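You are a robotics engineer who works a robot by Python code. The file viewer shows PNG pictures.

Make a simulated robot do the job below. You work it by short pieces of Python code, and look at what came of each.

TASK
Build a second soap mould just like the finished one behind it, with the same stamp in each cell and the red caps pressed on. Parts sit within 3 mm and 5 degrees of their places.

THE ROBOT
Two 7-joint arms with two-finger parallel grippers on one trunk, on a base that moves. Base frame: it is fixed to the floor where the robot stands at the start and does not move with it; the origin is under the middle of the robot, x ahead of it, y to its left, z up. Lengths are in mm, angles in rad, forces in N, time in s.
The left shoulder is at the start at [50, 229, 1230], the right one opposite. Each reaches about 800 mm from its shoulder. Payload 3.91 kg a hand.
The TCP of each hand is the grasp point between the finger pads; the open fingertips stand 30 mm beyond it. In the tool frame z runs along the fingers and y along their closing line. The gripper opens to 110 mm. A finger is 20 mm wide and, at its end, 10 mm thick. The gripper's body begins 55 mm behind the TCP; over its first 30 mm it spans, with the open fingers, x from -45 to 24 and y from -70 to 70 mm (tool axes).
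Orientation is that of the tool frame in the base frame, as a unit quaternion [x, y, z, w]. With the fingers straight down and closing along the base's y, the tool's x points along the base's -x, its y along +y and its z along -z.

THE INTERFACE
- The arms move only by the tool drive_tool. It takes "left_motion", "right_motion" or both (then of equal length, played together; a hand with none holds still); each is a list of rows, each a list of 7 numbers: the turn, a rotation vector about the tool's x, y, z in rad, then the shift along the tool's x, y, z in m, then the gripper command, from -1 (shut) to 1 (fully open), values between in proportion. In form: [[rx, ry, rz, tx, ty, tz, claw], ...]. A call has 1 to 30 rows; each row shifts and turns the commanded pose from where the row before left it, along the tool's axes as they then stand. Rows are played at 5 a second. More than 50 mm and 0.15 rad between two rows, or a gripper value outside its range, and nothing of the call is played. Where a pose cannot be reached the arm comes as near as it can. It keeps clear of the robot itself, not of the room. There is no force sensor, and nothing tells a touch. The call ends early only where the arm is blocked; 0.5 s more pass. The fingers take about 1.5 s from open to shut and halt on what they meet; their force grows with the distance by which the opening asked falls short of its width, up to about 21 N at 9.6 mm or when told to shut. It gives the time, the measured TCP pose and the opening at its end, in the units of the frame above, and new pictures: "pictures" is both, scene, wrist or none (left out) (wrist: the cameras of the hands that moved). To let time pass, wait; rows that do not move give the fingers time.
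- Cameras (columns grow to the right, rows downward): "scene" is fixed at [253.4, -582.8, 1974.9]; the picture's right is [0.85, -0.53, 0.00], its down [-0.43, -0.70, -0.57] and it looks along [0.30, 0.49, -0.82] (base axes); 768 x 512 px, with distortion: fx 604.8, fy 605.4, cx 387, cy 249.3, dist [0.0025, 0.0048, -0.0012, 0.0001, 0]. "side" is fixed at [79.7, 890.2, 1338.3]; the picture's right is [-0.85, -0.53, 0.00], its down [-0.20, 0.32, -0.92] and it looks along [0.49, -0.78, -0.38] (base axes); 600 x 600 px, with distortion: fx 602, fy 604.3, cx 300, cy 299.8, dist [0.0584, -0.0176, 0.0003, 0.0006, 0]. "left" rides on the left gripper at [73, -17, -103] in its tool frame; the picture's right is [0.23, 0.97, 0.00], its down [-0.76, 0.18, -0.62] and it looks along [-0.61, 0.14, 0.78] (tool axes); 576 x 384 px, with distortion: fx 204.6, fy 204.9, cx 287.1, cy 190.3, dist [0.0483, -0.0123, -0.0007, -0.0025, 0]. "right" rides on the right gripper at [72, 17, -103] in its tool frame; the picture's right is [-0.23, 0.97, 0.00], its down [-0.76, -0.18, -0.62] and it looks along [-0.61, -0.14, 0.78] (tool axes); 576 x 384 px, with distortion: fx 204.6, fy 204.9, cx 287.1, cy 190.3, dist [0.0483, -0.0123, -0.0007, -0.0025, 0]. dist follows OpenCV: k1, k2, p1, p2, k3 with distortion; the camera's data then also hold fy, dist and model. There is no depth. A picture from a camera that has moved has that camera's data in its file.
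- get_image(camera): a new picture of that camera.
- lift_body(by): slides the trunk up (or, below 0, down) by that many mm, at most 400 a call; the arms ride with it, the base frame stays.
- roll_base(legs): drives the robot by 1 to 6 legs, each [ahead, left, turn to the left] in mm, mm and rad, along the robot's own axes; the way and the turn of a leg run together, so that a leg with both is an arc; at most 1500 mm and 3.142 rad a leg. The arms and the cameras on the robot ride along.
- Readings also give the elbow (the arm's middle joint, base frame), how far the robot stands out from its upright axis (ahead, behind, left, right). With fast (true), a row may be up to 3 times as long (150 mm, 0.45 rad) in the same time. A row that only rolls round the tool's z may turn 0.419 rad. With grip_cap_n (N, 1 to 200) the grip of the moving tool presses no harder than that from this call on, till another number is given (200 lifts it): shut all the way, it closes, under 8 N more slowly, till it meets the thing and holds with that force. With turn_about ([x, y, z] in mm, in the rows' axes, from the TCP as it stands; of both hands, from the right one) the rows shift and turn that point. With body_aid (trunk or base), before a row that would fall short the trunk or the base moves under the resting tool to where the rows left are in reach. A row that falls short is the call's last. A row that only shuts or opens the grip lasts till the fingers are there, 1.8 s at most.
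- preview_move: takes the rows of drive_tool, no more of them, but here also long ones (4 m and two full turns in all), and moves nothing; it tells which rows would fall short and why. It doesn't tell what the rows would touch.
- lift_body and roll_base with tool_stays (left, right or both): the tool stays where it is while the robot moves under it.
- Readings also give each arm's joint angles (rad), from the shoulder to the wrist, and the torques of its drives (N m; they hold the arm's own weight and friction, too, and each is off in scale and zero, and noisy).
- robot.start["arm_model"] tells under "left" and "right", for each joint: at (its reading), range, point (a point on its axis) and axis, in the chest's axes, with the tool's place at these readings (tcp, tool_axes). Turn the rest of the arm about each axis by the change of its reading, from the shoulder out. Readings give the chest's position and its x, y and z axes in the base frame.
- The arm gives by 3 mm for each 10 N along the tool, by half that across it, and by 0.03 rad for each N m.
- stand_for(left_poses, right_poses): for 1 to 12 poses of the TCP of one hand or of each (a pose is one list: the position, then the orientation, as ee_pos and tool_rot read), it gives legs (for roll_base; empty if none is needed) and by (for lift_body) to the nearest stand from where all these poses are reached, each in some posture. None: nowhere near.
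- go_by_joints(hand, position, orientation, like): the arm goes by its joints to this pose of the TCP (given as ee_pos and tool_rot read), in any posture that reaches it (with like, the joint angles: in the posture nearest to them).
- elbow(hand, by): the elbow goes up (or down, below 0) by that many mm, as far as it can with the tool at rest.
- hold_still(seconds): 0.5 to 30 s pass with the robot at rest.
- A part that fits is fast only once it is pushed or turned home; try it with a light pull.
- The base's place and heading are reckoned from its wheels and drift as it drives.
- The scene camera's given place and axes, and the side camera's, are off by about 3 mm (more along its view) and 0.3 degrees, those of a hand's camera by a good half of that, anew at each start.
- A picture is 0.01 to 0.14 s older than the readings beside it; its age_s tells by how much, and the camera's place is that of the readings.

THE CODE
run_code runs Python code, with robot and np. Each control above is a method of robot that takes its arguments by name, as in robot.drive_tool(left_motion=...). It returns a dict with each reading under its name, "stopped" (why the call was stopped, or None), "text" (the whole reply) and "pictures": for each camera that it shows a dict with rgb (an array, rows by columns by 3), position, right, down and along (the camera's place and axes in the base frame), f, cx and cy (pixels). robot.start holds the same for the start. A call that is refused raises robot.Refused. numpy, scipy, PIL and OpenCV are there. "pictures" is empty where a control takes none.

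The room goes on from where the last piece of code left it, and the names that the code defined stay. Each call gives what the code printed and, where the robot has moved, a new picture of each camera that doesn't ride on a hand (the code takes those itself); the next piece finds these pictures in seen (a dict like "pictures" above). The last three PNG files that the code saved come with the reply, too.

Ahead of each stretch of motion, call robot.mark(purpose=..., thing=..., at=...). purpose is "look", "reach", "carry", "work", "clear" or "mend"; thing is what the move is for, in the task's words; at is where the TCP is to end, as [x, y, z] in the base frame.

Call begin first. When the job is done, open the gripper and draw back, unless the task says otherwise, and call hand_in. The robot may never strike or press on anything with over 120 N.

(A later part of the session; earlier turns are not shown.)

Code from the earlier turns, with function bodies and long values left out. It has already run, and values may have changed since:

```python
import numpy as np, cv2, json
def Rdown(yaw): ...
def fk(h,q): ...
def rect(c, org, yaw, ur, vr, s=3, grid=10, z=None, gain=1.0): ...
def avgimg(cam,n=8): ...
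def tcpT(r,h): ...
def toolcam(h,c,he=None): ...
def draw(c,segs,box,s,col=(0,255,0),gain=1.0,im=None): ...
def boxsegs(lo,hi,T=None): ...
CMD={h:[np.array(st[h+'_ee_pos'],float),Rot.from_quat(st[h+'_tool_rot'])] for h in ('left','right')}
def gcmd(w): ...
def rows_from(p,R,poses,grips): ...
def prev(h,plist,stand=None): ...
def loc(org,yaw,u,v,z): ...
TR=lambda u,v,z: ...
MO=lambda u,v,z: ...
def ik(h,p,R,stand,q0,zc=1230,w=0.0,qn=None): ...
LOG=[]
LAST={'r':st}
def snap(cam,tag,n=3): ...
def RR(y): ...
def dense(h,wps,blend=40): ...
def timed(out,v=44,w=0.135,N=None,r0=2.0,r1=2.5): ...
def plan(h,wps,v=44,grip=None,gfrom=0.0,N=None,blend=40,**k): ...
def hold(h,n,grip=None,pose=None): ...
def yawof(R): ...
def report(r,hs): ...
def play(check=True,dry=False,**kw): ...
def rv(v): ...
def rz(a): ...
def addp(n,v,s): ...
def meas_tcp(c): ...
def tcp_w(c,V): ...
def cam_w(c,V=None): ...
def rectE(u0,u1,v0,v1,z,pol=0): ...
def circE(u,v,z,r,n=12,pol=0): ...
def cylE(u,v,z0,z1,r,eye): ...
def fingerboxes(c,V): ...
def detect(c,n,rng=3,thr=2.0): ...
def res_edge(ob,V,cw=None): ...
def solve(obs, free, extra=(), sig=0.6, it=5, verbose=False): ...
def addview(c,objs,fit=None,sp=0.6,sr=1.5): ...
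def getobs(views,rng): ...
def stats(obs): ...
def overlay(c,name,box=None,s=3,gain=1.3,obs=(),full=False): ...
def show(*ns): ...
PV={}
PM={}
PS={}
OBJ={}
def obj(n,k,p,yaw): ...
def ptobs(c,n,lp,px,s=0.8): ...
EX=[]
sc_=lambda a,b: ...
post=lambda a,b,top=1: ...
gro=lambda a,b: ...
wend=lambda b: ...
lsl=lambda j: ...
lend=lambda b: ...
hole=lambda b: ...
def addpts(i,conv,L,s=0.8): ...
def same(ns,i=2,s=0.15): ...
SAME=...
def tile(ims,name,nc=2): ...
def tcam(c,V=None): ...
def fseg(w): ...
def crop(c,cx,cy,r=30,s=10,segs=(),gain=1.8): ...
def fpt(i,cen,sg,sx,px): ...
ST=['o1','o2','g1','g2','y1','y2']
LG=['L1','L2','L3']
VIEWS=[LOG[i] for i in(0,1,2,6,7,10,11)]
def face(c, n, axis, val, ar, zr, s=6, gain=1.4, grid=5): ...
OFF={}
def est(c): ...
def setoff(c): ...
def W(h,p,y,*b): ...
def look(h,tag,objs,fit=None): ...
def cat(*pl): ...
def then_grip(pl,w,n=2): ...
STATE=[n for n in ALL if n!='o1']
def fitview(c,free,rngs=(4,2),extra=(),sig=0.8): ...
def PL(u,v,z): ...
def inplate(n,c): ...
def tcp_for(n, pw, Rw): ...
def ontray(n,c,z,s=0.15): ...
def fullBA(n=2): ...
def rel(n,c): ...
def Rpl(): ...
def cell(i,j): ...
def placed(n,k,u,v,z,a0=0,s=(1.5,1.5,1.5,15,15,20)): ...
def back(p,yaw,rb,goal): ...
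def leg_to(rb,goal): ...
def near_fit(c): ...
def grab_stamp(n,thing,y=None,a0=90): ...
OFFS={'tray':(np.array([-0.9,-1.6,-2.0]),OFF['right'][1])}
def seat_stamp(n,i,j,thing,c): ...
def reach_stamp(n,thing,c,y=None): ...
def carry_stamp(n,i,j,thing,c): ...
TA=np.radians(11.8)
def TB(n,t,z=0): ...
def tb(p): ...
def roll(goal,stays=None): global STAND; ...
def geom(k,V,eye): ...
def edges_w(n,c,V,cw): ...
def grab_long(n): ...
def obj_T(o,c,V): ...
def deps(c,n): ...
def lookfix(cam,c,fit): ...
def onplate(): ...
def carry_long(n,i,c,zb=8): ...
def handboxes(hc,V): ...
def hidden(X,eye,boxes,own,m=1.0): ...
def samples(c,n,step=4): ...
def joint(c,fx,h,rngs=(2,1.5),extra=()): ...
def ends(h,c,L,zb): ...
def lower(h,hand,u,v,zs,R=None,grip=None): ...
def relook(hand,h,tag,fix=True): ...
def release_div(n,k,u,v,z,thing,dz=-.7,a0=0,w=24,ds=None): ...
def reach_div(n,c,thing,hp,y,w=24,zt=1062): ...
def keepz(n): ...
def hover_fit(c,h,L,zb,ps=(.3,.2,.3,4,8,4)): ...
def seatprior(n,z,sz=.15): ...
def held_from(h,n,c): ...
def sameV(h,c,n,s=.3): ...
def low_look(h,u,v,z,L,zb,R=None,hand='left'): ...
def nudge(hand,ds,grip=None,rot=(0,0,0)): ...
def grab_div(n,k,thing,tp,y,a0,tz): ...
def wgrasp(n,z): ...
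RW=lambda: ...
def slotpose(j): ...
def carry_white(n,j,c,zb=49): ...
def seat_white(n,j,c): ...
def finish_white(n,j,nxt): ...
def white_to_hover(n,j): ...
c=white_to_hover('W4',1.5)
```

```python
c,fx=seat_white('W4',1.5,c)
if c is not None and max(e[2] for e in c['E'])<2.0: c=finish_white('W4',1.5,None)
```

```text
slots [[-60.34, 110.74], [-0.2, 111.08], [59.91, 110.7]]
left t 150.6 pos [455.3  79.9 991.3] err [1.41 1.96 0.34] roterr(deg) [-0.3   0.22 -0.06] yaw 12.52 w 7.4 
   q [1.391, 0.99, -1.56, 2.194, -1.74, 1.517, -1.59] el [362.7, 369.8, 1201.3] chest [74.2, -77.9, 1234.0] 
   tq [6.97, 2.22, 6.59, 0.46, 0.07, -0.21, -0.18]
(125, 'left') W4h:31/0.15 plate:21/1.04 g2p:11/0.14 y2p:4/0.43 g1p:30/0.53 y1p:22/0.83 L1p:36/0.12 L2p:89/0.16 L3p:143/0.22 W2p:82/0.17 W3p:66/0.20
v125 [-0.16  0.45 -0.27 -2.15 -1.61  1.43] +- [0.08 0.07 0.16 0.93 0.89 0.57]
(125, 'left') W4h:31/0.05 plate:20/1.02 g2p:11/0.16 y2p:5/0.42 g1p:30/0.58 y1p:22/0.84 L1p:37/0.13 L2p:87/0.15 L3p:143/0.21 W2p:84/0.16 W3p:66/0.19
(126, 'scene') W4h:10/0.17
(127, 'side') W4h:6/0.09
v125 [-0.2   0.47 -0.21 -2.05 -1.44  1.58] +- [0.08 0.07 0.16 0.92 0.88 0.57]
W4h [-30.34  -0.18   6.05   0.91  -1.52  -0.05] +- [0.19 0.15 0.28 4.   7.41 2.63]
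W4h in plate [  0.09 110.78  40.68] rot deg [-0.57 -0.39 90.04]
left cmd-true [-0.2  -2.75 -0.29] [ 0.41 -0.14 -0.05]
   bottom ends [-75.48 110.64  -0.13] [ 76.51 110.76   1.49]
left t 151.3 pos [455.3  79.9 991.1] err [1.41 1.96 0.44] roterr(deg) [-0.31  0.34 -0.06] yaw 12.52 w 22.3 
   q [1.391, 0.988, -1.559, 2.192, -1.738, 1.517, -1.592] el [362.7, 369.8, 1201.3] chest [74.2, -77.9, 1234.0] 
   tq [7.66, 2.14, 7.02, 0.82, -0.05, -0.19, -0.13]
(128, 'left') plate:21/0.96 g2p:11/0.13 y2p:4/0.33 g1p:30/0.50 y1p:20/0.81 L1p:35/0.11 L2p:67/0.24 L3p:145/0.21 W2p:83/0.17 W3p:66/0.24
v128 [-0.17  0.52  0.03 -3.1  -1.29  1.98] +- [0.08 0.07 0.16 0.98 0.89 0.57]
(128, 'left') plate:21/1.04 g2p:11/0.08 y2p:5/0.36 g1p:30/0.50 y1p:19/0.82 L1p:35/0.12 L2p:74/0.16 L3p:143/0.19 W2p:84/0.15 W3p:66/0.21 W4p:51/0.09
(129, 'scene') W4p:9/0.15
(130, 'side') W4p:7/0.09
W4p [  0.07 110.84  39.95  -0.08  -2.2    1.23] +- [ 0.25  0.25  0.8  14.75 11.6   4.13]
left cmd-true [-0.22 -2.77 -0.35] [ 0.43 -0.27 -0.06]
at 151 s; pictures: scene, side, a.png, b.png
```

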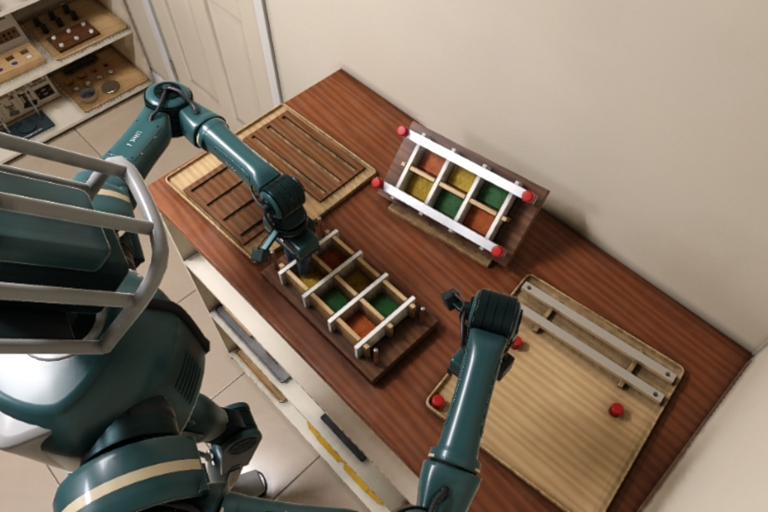

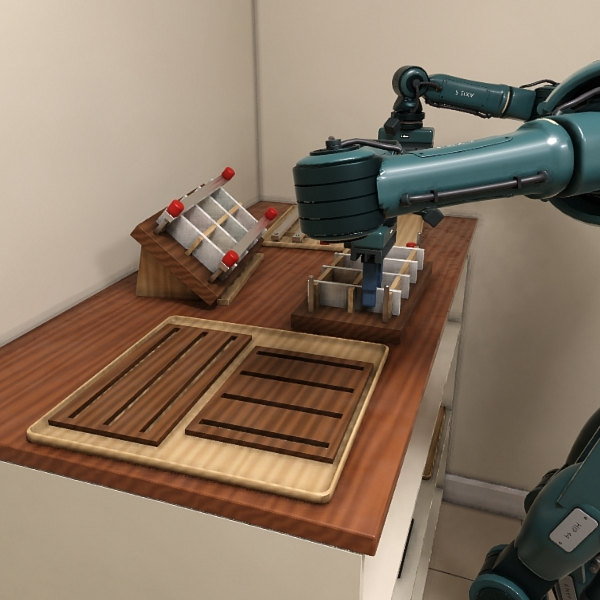

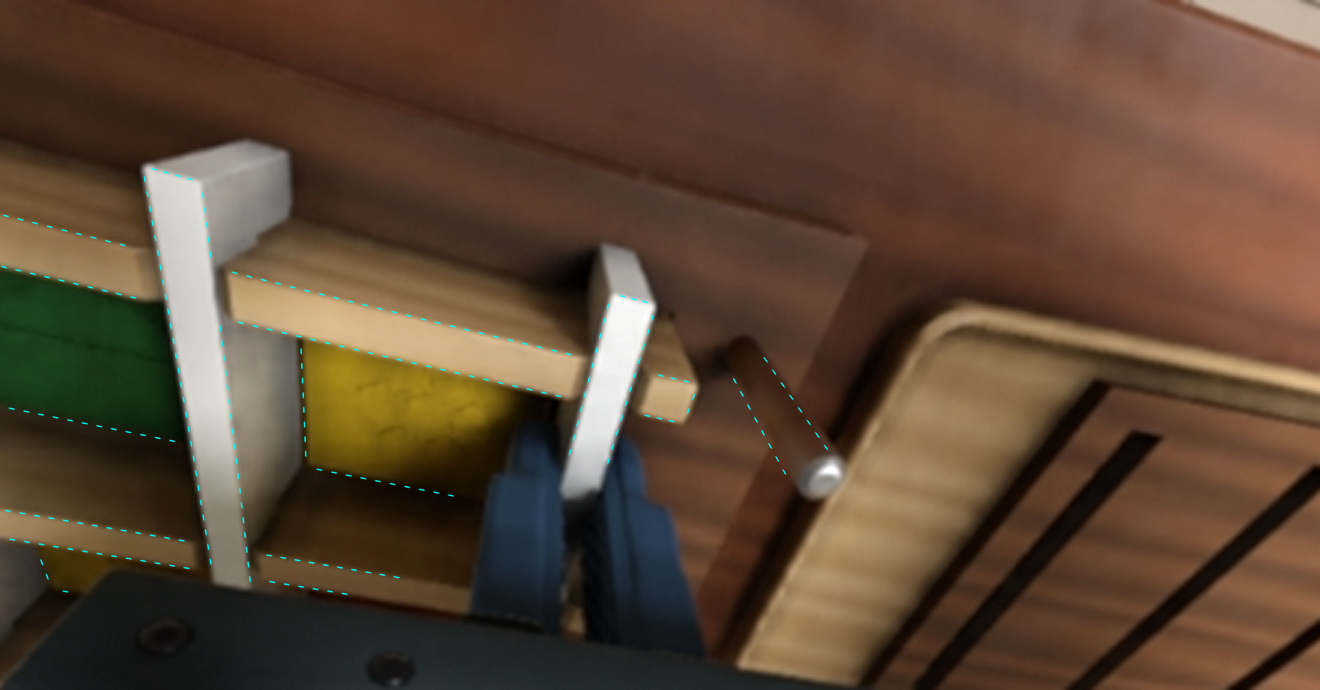

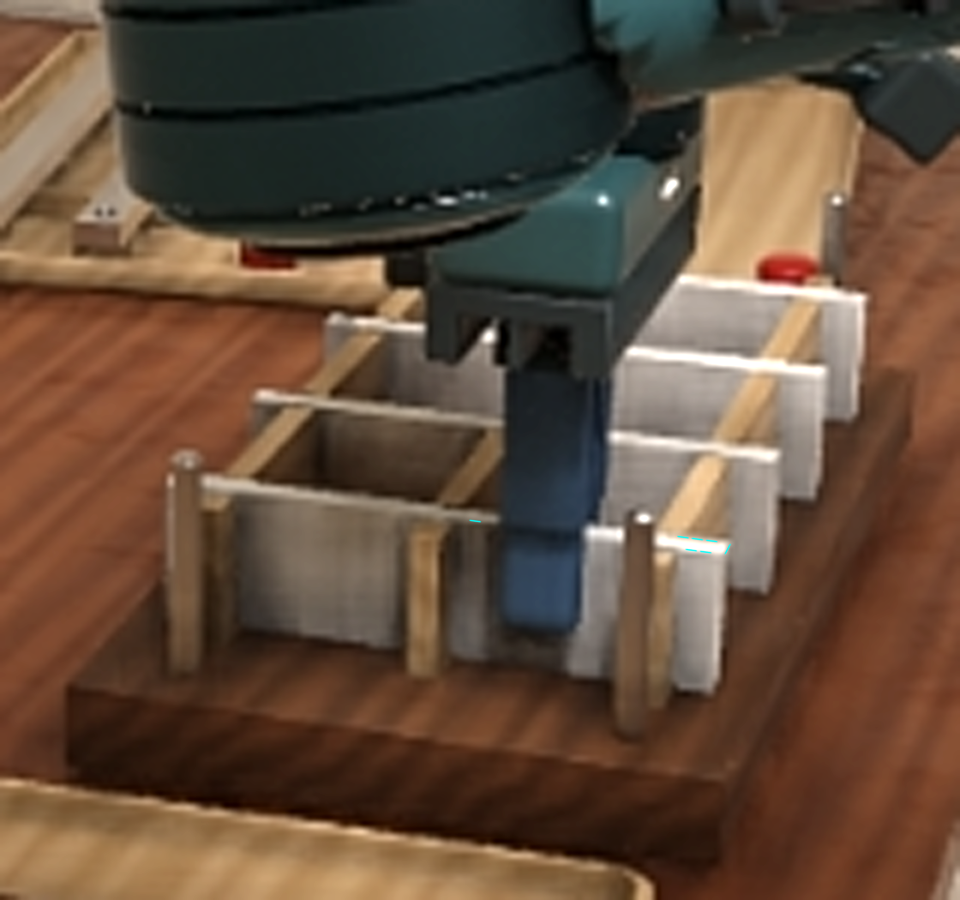

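```python
goal=np.array([*TB(55,-172)[:2],TA+np.radians(36)]);sC=(goal[0],goal[1],np.degrees(goal[2]))
q=np.array(LAST['r']['right_joint angles'])
for p,y in [((582,-325,1076),-75),((828,-350,1010),-71),((876,-335,959),-71),((876,-335,1060),-71),(PL(60,0,110),-77.4),(PL(-60,0,110),-77.4),(PL(-60,0,64),-77.4),((800,-471,965),-71),((540,-292,965),-71),(PL(-60,146,100),-77),(PL(60,146,100),-77),(PL(-60,-146,100),-77)]:
    q,e,el=ik('right',p,Rdown(y),sC,q);print(np.round(p),y,q,round(e,1),tb(el).round())
p0,R0_=est(c)
robot.mark(purpose='clear',thing='white cross divider',at=[float(p0[0]),float(p0[1]),1115.])
r=play(left=plan('left',[W('left',[p0[0],p0[1],1060],R0_,30),W('left',[p0[0]-10,p0[1]+50,1120],R0_)]))
if r:
    robot.mark(purpose='reach',thing='metal bar',at=[828.,-350.,1010.])
    r=roll(goal,'right')
    c=look('right','standC',STATE,['b1','b2','fing'])
    overlay(c,'a.png',None,2.2)
```

```text
[ 582 -325 1076] -75 [ 1.56  2.11 -1.43  2.26 -1.48  1.67 -0.84] 0.0 [ 279. -635. 1234.]
[ 828 -350 1010] -71 [ 1.44  1.51 -1.54  1.09 -1.53  1.48 -1.49] 0.1 [ 442. -555. 1226.]
[ 876 -335  959] -71 [ 1.32  1.23 -1.54  0.63 -1.46  1.39 -1.69] 0.0 [ 493. -490. 1201.]
[ 876 -335 1060] -71 [ 1.59  1.28 -1.51  0.69 -1.63  1.63 -1.66] 0.0 [ 489. -500. 1234.]
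[ 566.   -8. 1055.] -77.4 [ 1.57  1.   -1.52  1.92 -1.56  1.62 -0.04] 0.0 [ 526. -423. 1230.]
[ 449.  -34. 1055.] -77.4 [ 1.57  0.96 -1.51  2.3  -1.53  1.61  0.38] 0.0 [ 530. -409. 1231.]
[ 449.  -34. 1009.] -77.4 [ 1.48  0.96 -1.59  2.29 -1.67  1.54  0.38] 0.0 [ 529. -410. 1211.]
[ 800 -471  965] -71 [ 1.46  1.69 -1.77  1.04 -1.4   1.31 -1.75] 0.1 [ 397. -590. 1228.]
[ 540 -292  965] -71 [ 1.46  2.04 -1.81  2.4  -1.79  1.3  -0.68] 0.0 [ 300. -630. 1239.]
[ 417.  108. 1045.] -77 [ 1.64  0.48 -1.64  1.84 -1.52  1.52  0.39] 0.0 [ 533. -262. 1248.]
[ 535.  135. 1045.] -77 [ 1.63  0.53 -1.64  1.49 -1.52  1.53 -0.  ] 0.0 [ 536. -278. 1245.]
[ 481. -177. 1045.] -77 [ 1.59  1.57 -1.57  2.51 -1.53  1.59 -0.02] 12.1 [ 428. -567. 1230.]
left t 152.9 pos [ 444.4  131.2 1120.4] err [0.51 3.26 0.75] roterr(deg) [-0.43  0.33 -0.06] yaw 12.52 w 22.3 
   q [1.618, 1.157, -1.337, 2.234, -1.389, 1.775, -1.705] el [322.8, 401.2, 1246.6] chest [74.2, -77.8, 1234.0] 
   tq [6.89, 0.87, 6.83, -1.34, 0.03, -0.11, -0.18]
time_s: 161.2
left_ee_pos: [124.3, 271.0, 1120.7]
left_tool_rot: [-0.562, 0.827, 0.002, 0.002]
left_width: 22.3
left_joint angles: [1.688, 1.157, -1.4, 2.229, -1.368, 1.761, -1.707]
left_joint torques: [6.79, 0.54, 6.69, -1.29, 0.0, -0.11, -0.19]
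left_elbow: [-165.6, 320.8, 1247.9]
right_ee_pos: [585.9, -316.4, 1075.3]
right_tool_rot: [0.596, 0.803, 0.002, 0.0]
right_width: 34.0
right_joint angles: [1.286, 2.152, -1.272, 2.258, -1.414, 1.513, -0.885]
right_joint torques: [-1.09, 2.86, 4.95, -1.72, -0.07, 0.04, -0.02]
right_elbow: [401.6, -553.7, 1276.0]
trunk travel left (down, up): [-450.0, 53.0]
robot x, y, heading: [89.3, -156.0, 0.851]
stands out: [392.0, 295.0, 567.0, 560.0]
chest position: [88.8, -154.6, 1230.7]
chest axes: [[0.6574, 0.7535, -0.0001], [-0.7535, 0.6574, 0.0002], [0.0003, -0.0001, 1.0]]
left t 161.2 pos [ 124.3  271.  1120.7] err [0.68 3.39 1.05] roterr(deg) [-0.5  -0.07 -0.09] yaw 68.40 w 22.3 
   q [1.688, 1.157, -1.4, 2.229, -1.368, 1.761, -1.707] el [-165.6, 320.8, 1247.9] chest [88.8, -154.6, 1230.7] 
   tq [6.79, 0.54, 6.69, -1.29, 0.0, -0.11, -0.19]
right t 161.2 pos [ 585.9 -316.4 1075.3] err [ 5.87 11.99 -2.07] roterr(deg) [-0.24 -0.28  1.73] yaw -73.17 w 34.0 
   q [1.286, 2.152, -1.272, 2.258, -1.414, 1.513, -0.885] el [401.6, -553.7, 1276.0] chest [88.8, -154.6, 1230.7] 
   tq [-1.09, 2.86, 4.95, -1.72, -0.07, 0.04, -0.02]
at 161 s; pictures: scene, side, a.png
```

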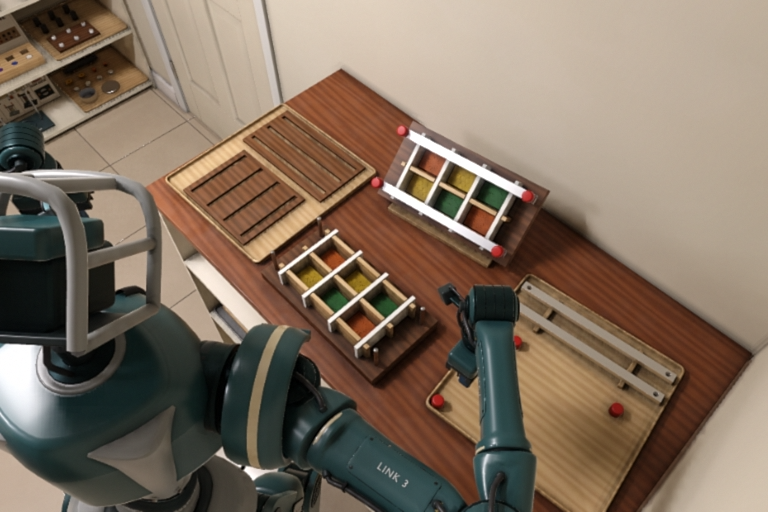

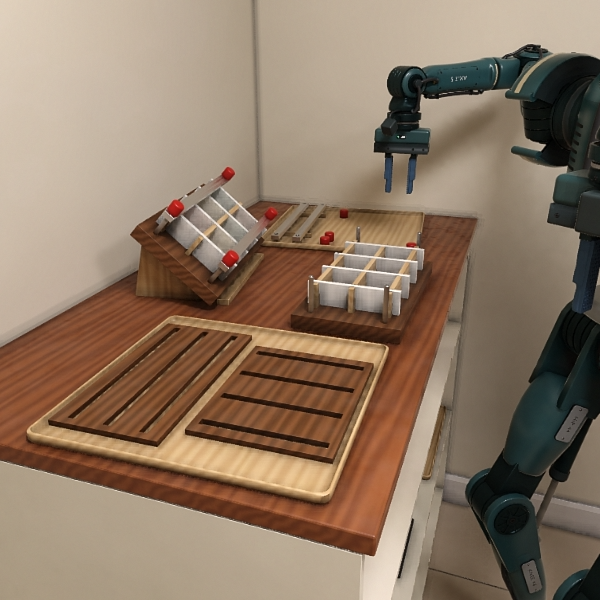

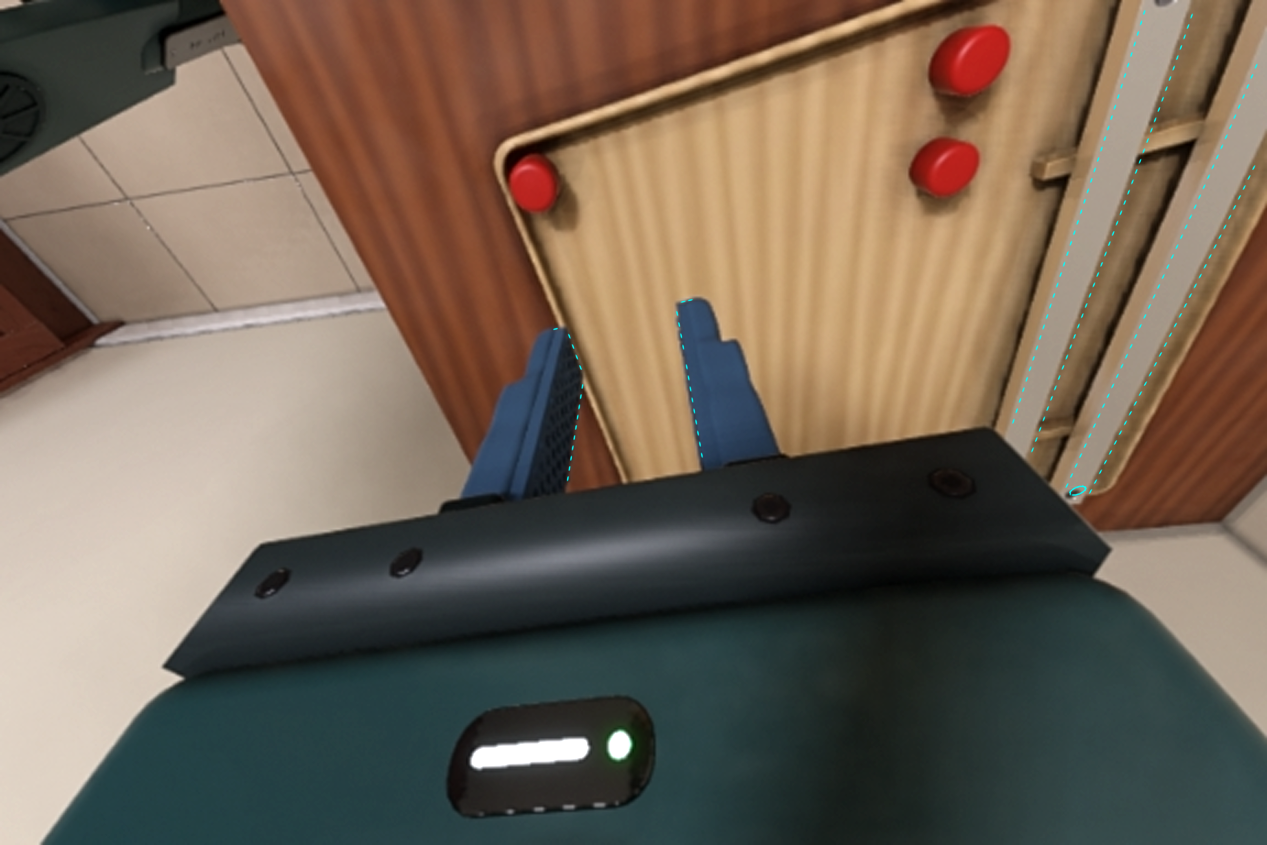

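```python
_geom2=geom
def geom(k,V,eye):
    if k!='cap': return _geom2(k,V,eye)
    r,h,f=V['d_cap'];cen=np.array([0,0,-h/2]);d=cen-eye;d=d/np.linalg.norm(d)
    e1=np.cross(d,[0.013,0.007,1]);e1/=np.linalg.norm(e1);e2=np.cross(d,e1);th=(np.arange(24)+.5)*np.pi/12
    m=np.cos(th)[:,None]*e1+np.sin(th)[:,None]*e2;n=m.copy()
    for _ in range(3):
        hz=np.linalg.norm(n[:,:2],axis=1)[:,None]+1e-9
        X=np.hstack([(r-f)*n[:,:2]/hz,np.where(n[:,2:]>0,-f,-h+f)])+f*n
        v=X-eye;n=m-((m*v).sum(1)/(v@d))[:,None]*d;n/=np.linalg.norm(n,axis=1)[:,None]
    t=np.cross(v,n);t/=np.linalg.norm(t,axis=1)[:,None]
    return [(x-.9*tt,x+.9*tt,0) for x,tt in zip(X,t)],[((-r*.68,-r*.68,-h+1),(r*.68,r*.68,-1),'post')]
addp('d_cap',[11,20,2.5],[1,1.5,.7])
CP=['cA','cB','cC','cD']
for n in CP: PV[n][2]=PM[n][2]=943.7;PS[n]=np.array([5,5,2,1e-3])
CV=[LOG[i] for i in(0,11,12,15,16,19,23,24,27,28,31,32)]
old={v['id']:v['fit'] for v in CV}
for v in CV: v['fit']=CP
for rg in(4,3,2):
    ob=getobs(CV,rg);solve(ob,CP+['d_cap'],SAME[-1:],it=2,sig=.8)
stats(ob);show('d_cap',*CP)
for v in CV: v['fit']=old[v['id']]+CP
c['fit']=['b1','b2','fing']+CP;fitview(c,['stand4'],rngs=(5,3,2));VIEWS.append(c)
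overlay(c,'a.png',(200,0,576,240),3.5);overlay(LOG[12],'b.png',(80,0,480,200),3.5)
tile([face(LOG[1],'cC','v',0,(-35,35),(-28,8),9),face(LOG[1],'cD','v',0,(-35,35),(-28,8),9)],'c.png')
```

```text
(0, 'scene') cA:24/0.27 cB:24/0.22 cC:23/0.15 cD:24/0.32
(11, 'right') cA:24/0.10 cB:24/0.11 cC:24/0.16
(12, 'right') cA:24/0.14 cB:24/0.09 cC:24/0.33
(15, 'right') cD:24/0.13
(16, 'right') cD:24/0.09
(19, 'right') cD:13/0.30
(23, 'right') cA:15/0.16 cB:24/0.19 cC:24/0.19
(24, 'right') cA:5/0.37 cB:20/0.25 cC:24/0.41
(27, 'right') cA:24/0.18 cB:24/0.33
(28, 'right') cA:23/0.22 cB:23/0.31
(31, 'right') cA:10/0.39 cB:24/0.34 cC:18/0.49
(32, 'right') cA:10/0.82 cB:24/0.61 cC:6/0.51
d_cap [10.84 20.58  2.36] +- [0.05 0.56 0.46]
cA [ 723.03 -236.67  943.52    0.  ] +- [0.07 0.06 0.29 0.  ]
cB [ 732.62 -274.33  943.43   -0.  ] +- [0.07 0.06 0.29 0.  ]
cC [ 540.42 -293.31  943.61    0.  ] +- [0.12 0.08 0.31 0.  ]
cD [ 801.42 -471.83  943.49   -0.  ] +- [0.15 0.13 0.32 0.  ]
(131, 'right') b1:103/0.07 b2:107/0.09 fing:39/0.35 cA:24/0.15 cB:24/0.14 cC:24/0.15
v131 [0.01 0.03 0.03 0.86 0.15 0.01] +- [0.6  0.6  0.3  1.14 1.02 1.48]
stand4 [0.21 2.23 2.05] +- [0.82 0.69 1.76]
at 161 s; pictures: a.png, b.png, c.png
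```

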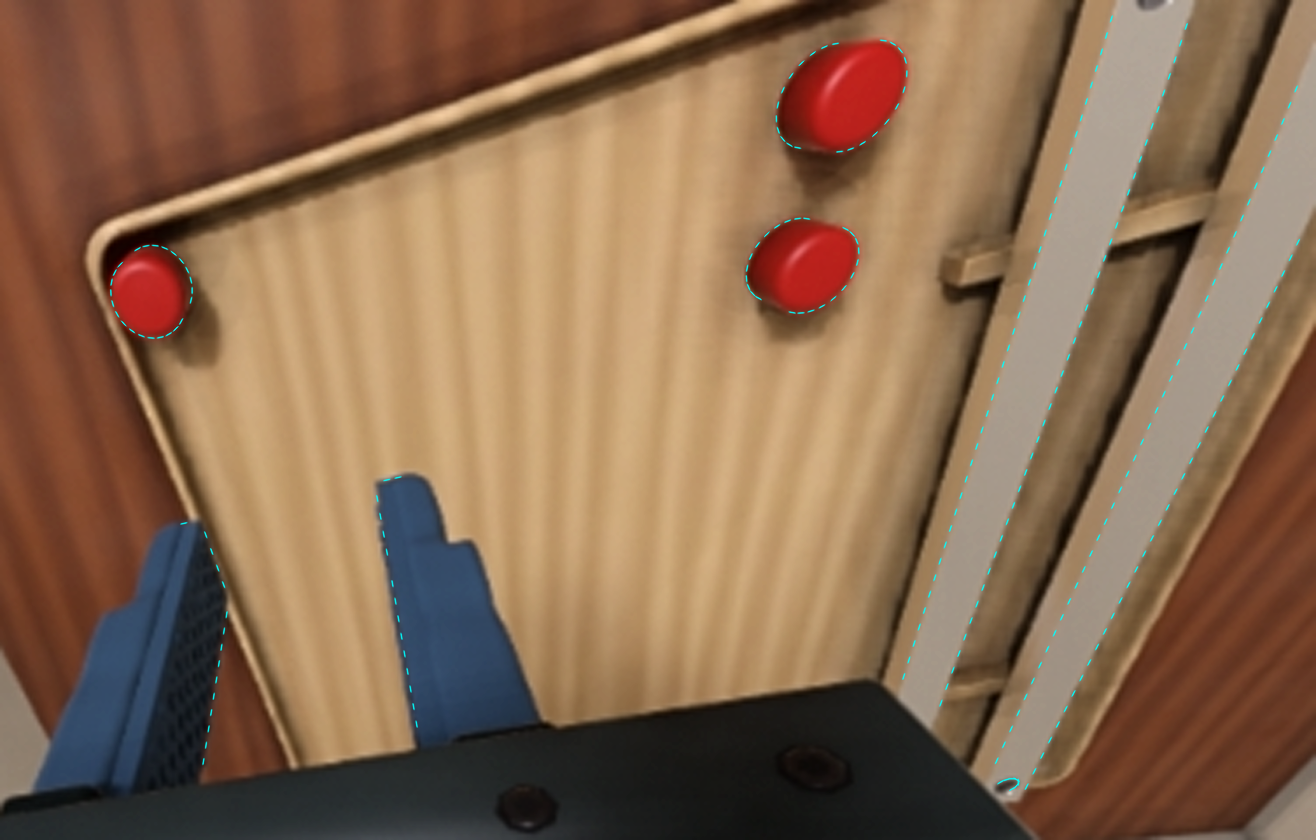

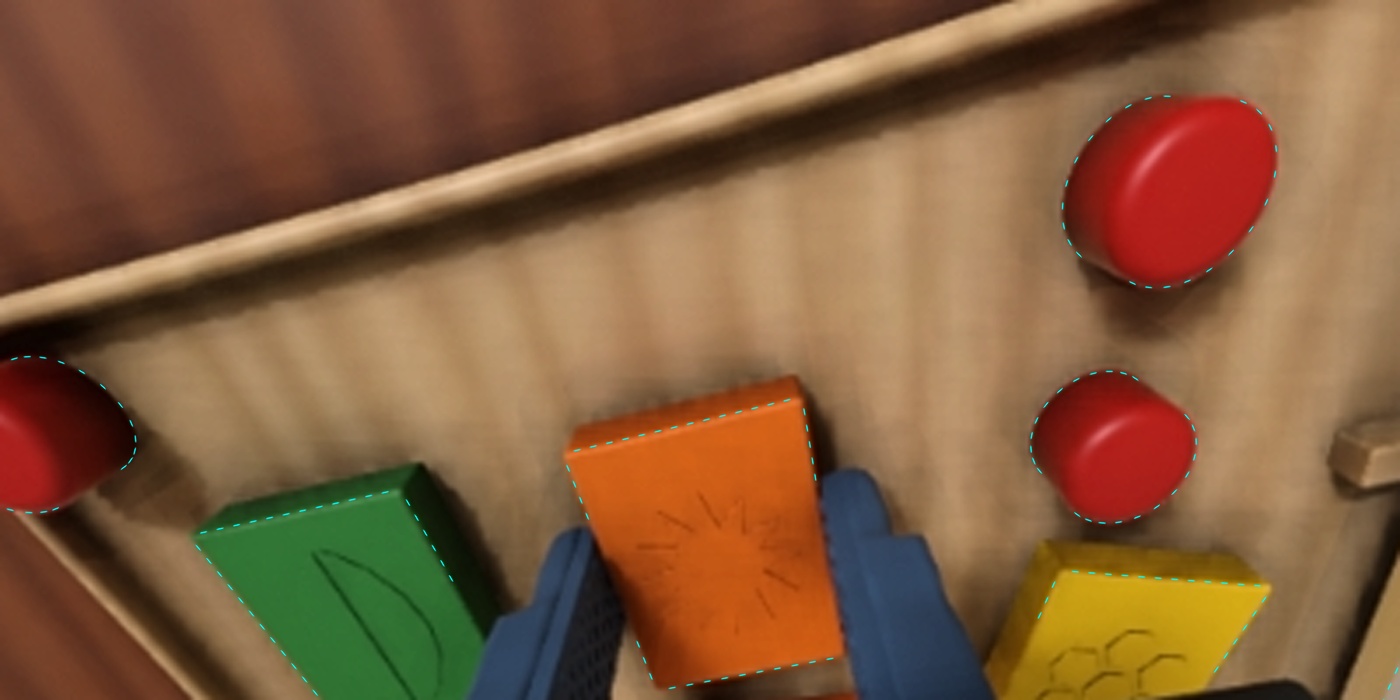

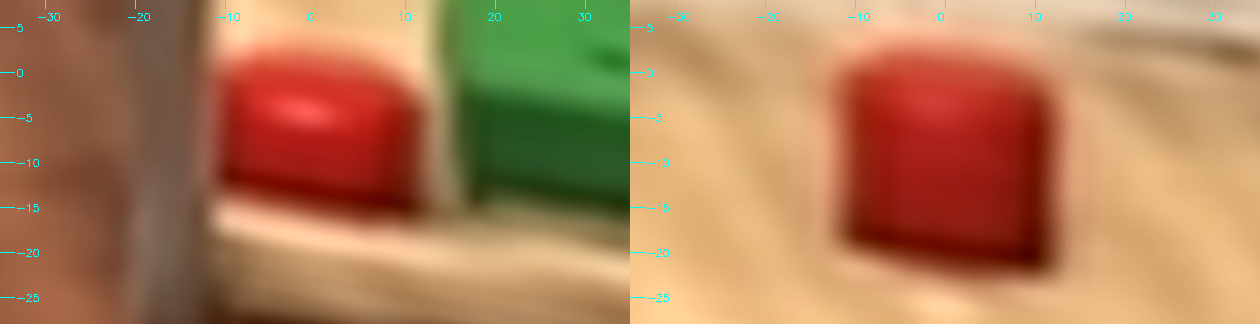

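```python
def rightBA():
    vs=[v for v in VIEWS if v['cam']=='right']+[LOG[0]]
    ob=getobs(vs,1.5);ob=[o for o in ob if not(o['c']['id']==0 and o['n'] in LG)]
    free=['he_right','stand2','stand4','d_bar','d_cap','b1','b2']+CP+ST+['v%d'%v['id'] for v in vs if v['cam']=='right']+[n+'h' for n in ST]
    solve(ob,free,EX+SAME,it=2,sig=1.0);return ob
ob=rightBA();show('he_right','stand4','d_bar','d_cap','b1','b2',*CP)
def rebase(h,c):
    p,R=est(c);CMD[h]=[p.copy(),R];c['cmd']=(p.copy(),R);setoff(c)
rebase('right',c)
def reach_bar(n,pre=(),w=32):
    g=PV[n];hp=np.array([g[0],g[1],1003]);y=g[3]-90
    robot.mark(purpose='reach',thing='metal bar',at=(hp-[0,0,44]).tolist())
    p0=CMD['right'][0];d=hp-p0;d[2]=0;k=hp-d/np.linalg.norm(d)*25;k[2]=1062
    r=play(right=plan('right',list(pre)+[W('right',k,y,60),W('right',hp,y)],grip=w,gfrom=.3))
    if not r: return
    c=look('right','hover '+n,STATE,[m for m in['b1','b2']+CP if m in STATE]+['fing']);fitview(c,[],rngs=(4,2));VIEWS.append(c);setoff(c);OFFS['tray']=OFF['right']
    overlay(c,'a.png',(40,0,576,260),2.5);return c
c=reach_bar('b1',w=34)
```

```text
he_right [-3.08  1.15  2.23  1.12  0.17  2.43] +- [0.11 0.1  0.13 0.62 0.6  0.54]
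stand4 [0.18 2.38 1.99] +- [0.89 0.74 1.97]
d_bar [ 17.84 319.2   10.   146.51   4.62] +- [0.05 0.54 1.   0.17 0.1 ]
d_cap [10.82 20.23  2.1 ] +- [0.06 0.56 0.45]
b1 [ 828.17 -350.66  944.97   19.24] +- [0.18 0.18 0.23 0.04]
b2 [ 875.62 -335.19  944.86   19.26] +- [0.26 0.25 0.26 0.05]
cA [ 723.07 -236.62  943.3    -0.  ] +- [0.17 0.15 0.32 0.  ]
cB [ 732.6  -274.2   943.22   -0.  ] +- [0.16 0.14 0.32 0.  ]
cC [ 540.38 -293.21  943.35    0.  ] +- [0.21 0.18 0.34 0.  ]
cD [ 801.39 -471.76  943.3     0.  ] +- [0.24 0.21 0.35 0.  ]
right cmd-true [0. 0. 0.] [0. 0. 0.]
right t 163.3 pos [ 826.1 -351.  1002.3] err [-2.07 -0.34 -0.7 ] roterr(deg) [ 0.03 -0.16 -0.27] yaw -71.04 w 34.0 
   q [1.114, 1.55, -1.23, 1.108, -1.527, 1.461, -1.492] el [544.0, -451.8, 1226.9] chest [88.5, -154.6, 1230.7] 
   tq [4.42, 7.01, 5.25, -0.77, -0.14, -0.06, -0.01]
(132, 'right') b1:97/0.38 b2:77/0.18 cB:9/0.10 fing:39/0.26
v132 [-0.38  0.22  0.79  0.39 -0.18 -0.32] +- [0.13 0.25 0.24 1.45 1.43 1.01]
right cmd-true [ 1.55 -2.5  -0.32] [-0.07  0.12  0.18]
at 163 s; pictures: scene, side, a.png
```

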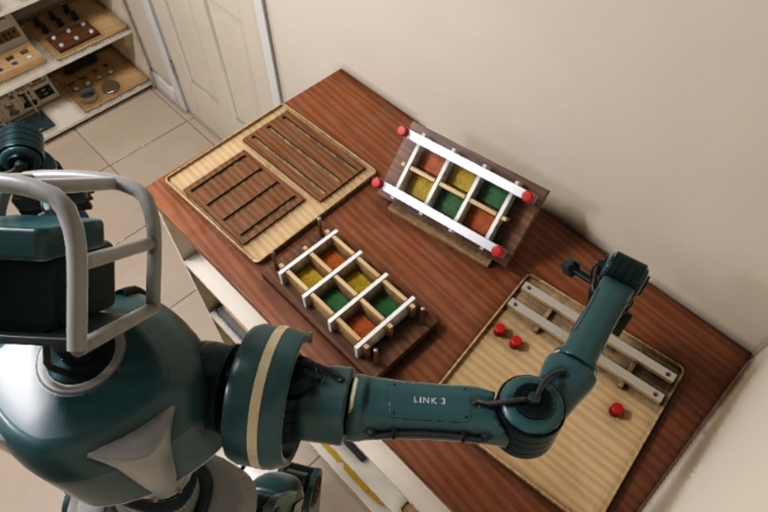

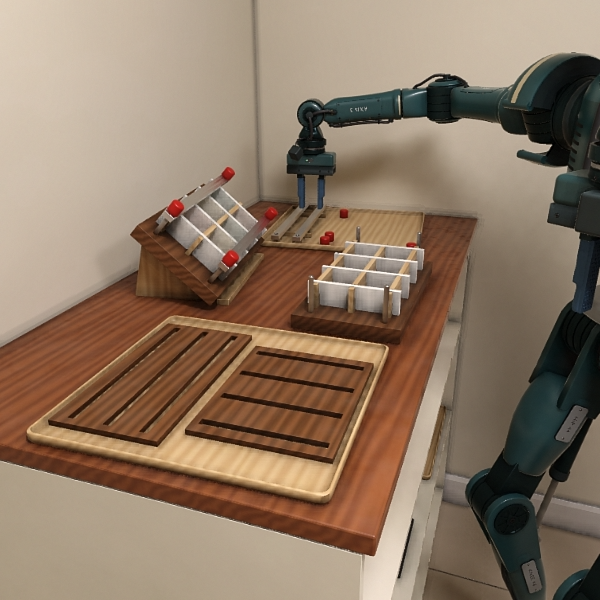

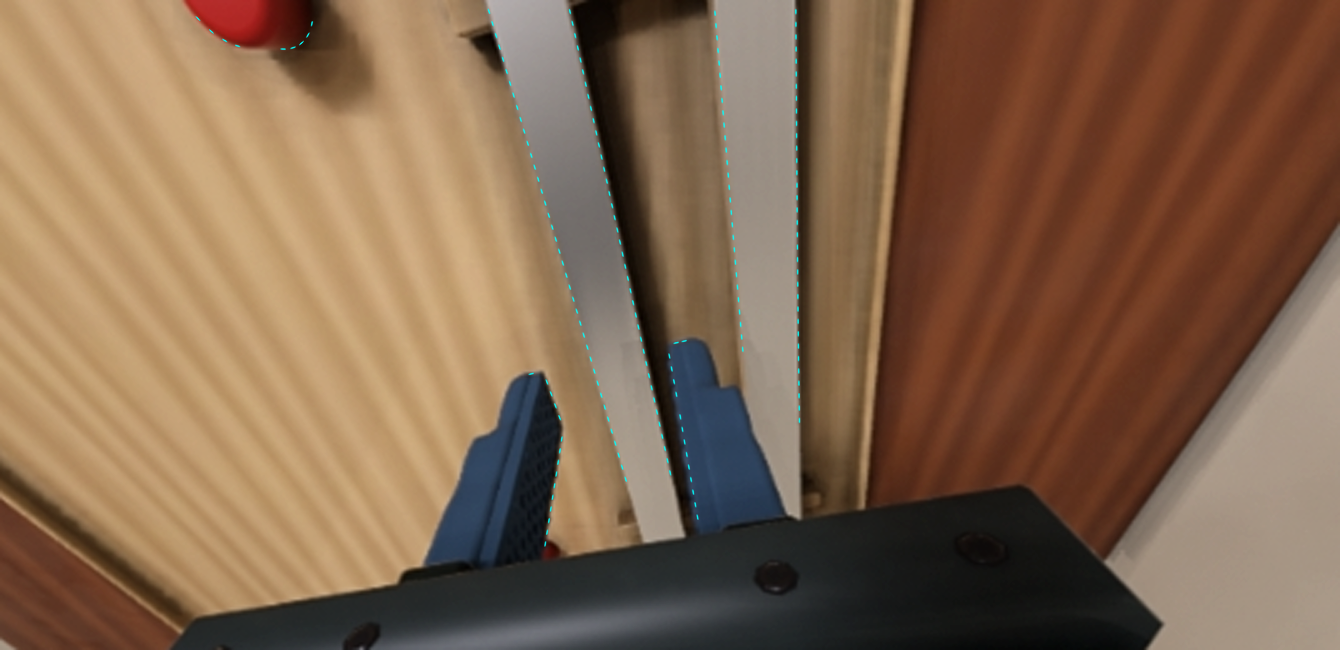

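```python
def grab_bar(n):
    g=PV[n];tp=np.array([g[0],g[1],g[2]+15]);y=g[3]-90
    robot.mark(purpose='reach',thing='metal bar',at=tp.tolist())
    r=play(right=then_grip(plan('right',[W('right',tp+[0,0,25],y),W('right',tp,y)],v=22,blend=15),6,2))
    if not r: return
    STATE.remove(n);h=n+'h';OBJ[h]=dict(k='bar',p=h,held=True,a0=90);addp(h,[0,0,15,0,0,0],[3,.3,2,8,20,10])
    c=look('right','grip '+n,STATE+[h],[m for m in['b1','b2']+CP if m in STATE])
    fitview(c,[],rngs=(3,2))
    held_from(h,n,c);PV[h][1]=PM[h][1]=-.15;c['fit']+=[h];EX.append(ontray(h,c,n));EX.append(sameV(h,c,n,.15))
    fitview(c,[h],extra=EX[-2:],rngs=(2,1.5));VIEWS.append(c);setoff(c);overlay(c,'c.png',(60,0,500,230),3,gain=1.2);return c
def carry_bar(n,i,c,z=78.5):
    h=n+'h';p0,R0_=est(c);u=i*PV['d_plate'][0];tp,R=tcp_for(h,PL(u,0,z),Rpl())
    robot.mark(purpose='carry',thing='metal bar',at=(tp-[0,0,z-50]).tolist())
    a=[W('right',[p0[0],p0[1],1058],R0_,65),W('right',[690,-290,1062],R0_,110)]
    OFF['right']=OFFS.get('Rmould',OFF['right'])
    r=play(right=plan('right',a+[W('right',[tp[0],tp[1],1062],R,18),W('right',tp,R)],r0=3,r1=3.5))
    if not r: return
    return look('right','hover posts '+n,STATE+[h],[h,'plate']+onplate())
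c=grab_bar('b1')
if c is not None and 16.5<c['w']<19:
    c=carry_bar('b1',1,c)
    if c is not None:
        h='b1h';PM[h]=PV[h].copy();PS[h]=np.array([.5,.2,.3,4,10,4])
        c['fit']=['plate']+onplate();fitview(c,[],rngs=(6,4,2));c['fit']+=[h]
        fx=[lookfix(k,c,[h]) for k in('scene','side')];rel(h,c)
        overlay(c,'a.png',(40,0,540,230),3,gain=1.3);overlay(fx[0],'b.png',(260,190,460,390),6,gain=1.2);overlay(fx[1],'c.png',(280,200,440,350),7,gain=1.2)
```

```text
right t 165.4 pos [ 828.3 -356.5  959.2] err [-1.42 -3.34 -0.45] roterr(deg) [ 0.   -0.22 -0.04] yaw -70.62 w 17.3 
   q [1.031, 1.515, -1.281, 1.052, -1.473, 1.339, -1.532] el [552.1, -445.3, 1217.9] chest [88.5, -154.6, 1230.7] 
   tq [5.6, 8.13, 5.21, -1.06, -0.07, -0.01, -0.01]
(133, 'right') b2:95/0.13
v133 [ 0.07  0.02  0.1  -0.03 -0.06  0.11] +- [0.23 0.57 0.42 1.47 1.48 1.1 ]
held from rack [ 3.49 -0.67 14.66]
(133, 'right') b2:95/0.12 b1h:79/0.34
v133 [0.01 0.   0.32 0.08 0.18 0.11] +- [0.22 0.56 0.35 1.46 1.45 1.1 ]
b1h [ 3.49  0.2  14.91  1.58  0.57 -2.03] +- [0.61 0.15 0.36 3.07 3.21 2.5 ]
right cmd-true [-0.15  0.58 -0.21] [-0.03  0.25 -0.07]
right t 169.0 pos [ 567.2  -12.7 1037.4] err [ 0.45 -1.92 -0.6 ] roterr(deg) [-0.15 -0.18 -0.05] yaw -77.66 w 17.3 
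   q [1.3, 1.031, -1.241, 1.953, -1.663, 1.716, -0.04] el [600.3, -306.6, 1189.2] chest [89.4, -155.1, 1226.6] 
   tq [9.88, 2.2, 6.27, -0.19, -0.08, -0.09, -0.05]
(134, 'right') o1p:3/0.10 y2p:14/0.09 g1p:18/0.39 o2p:29/0.09 y1p:39/0.32 L2p:87/0.16 L3p:113/0.14 W2p:32/0.09 W3p:85/0.21 W4p:4/0.41
v134 [-0.63  0.96  0.04  0.49  0.73  1.14] +- [0.11 0.13 0.21 1.04 1.17 0.78]
b1h in plate [60.26  1.98 78.44] rot deg [-0.11  0.14  0.11]
at 169 s; pictures: scene, side, a.png, b.png, c.png
```

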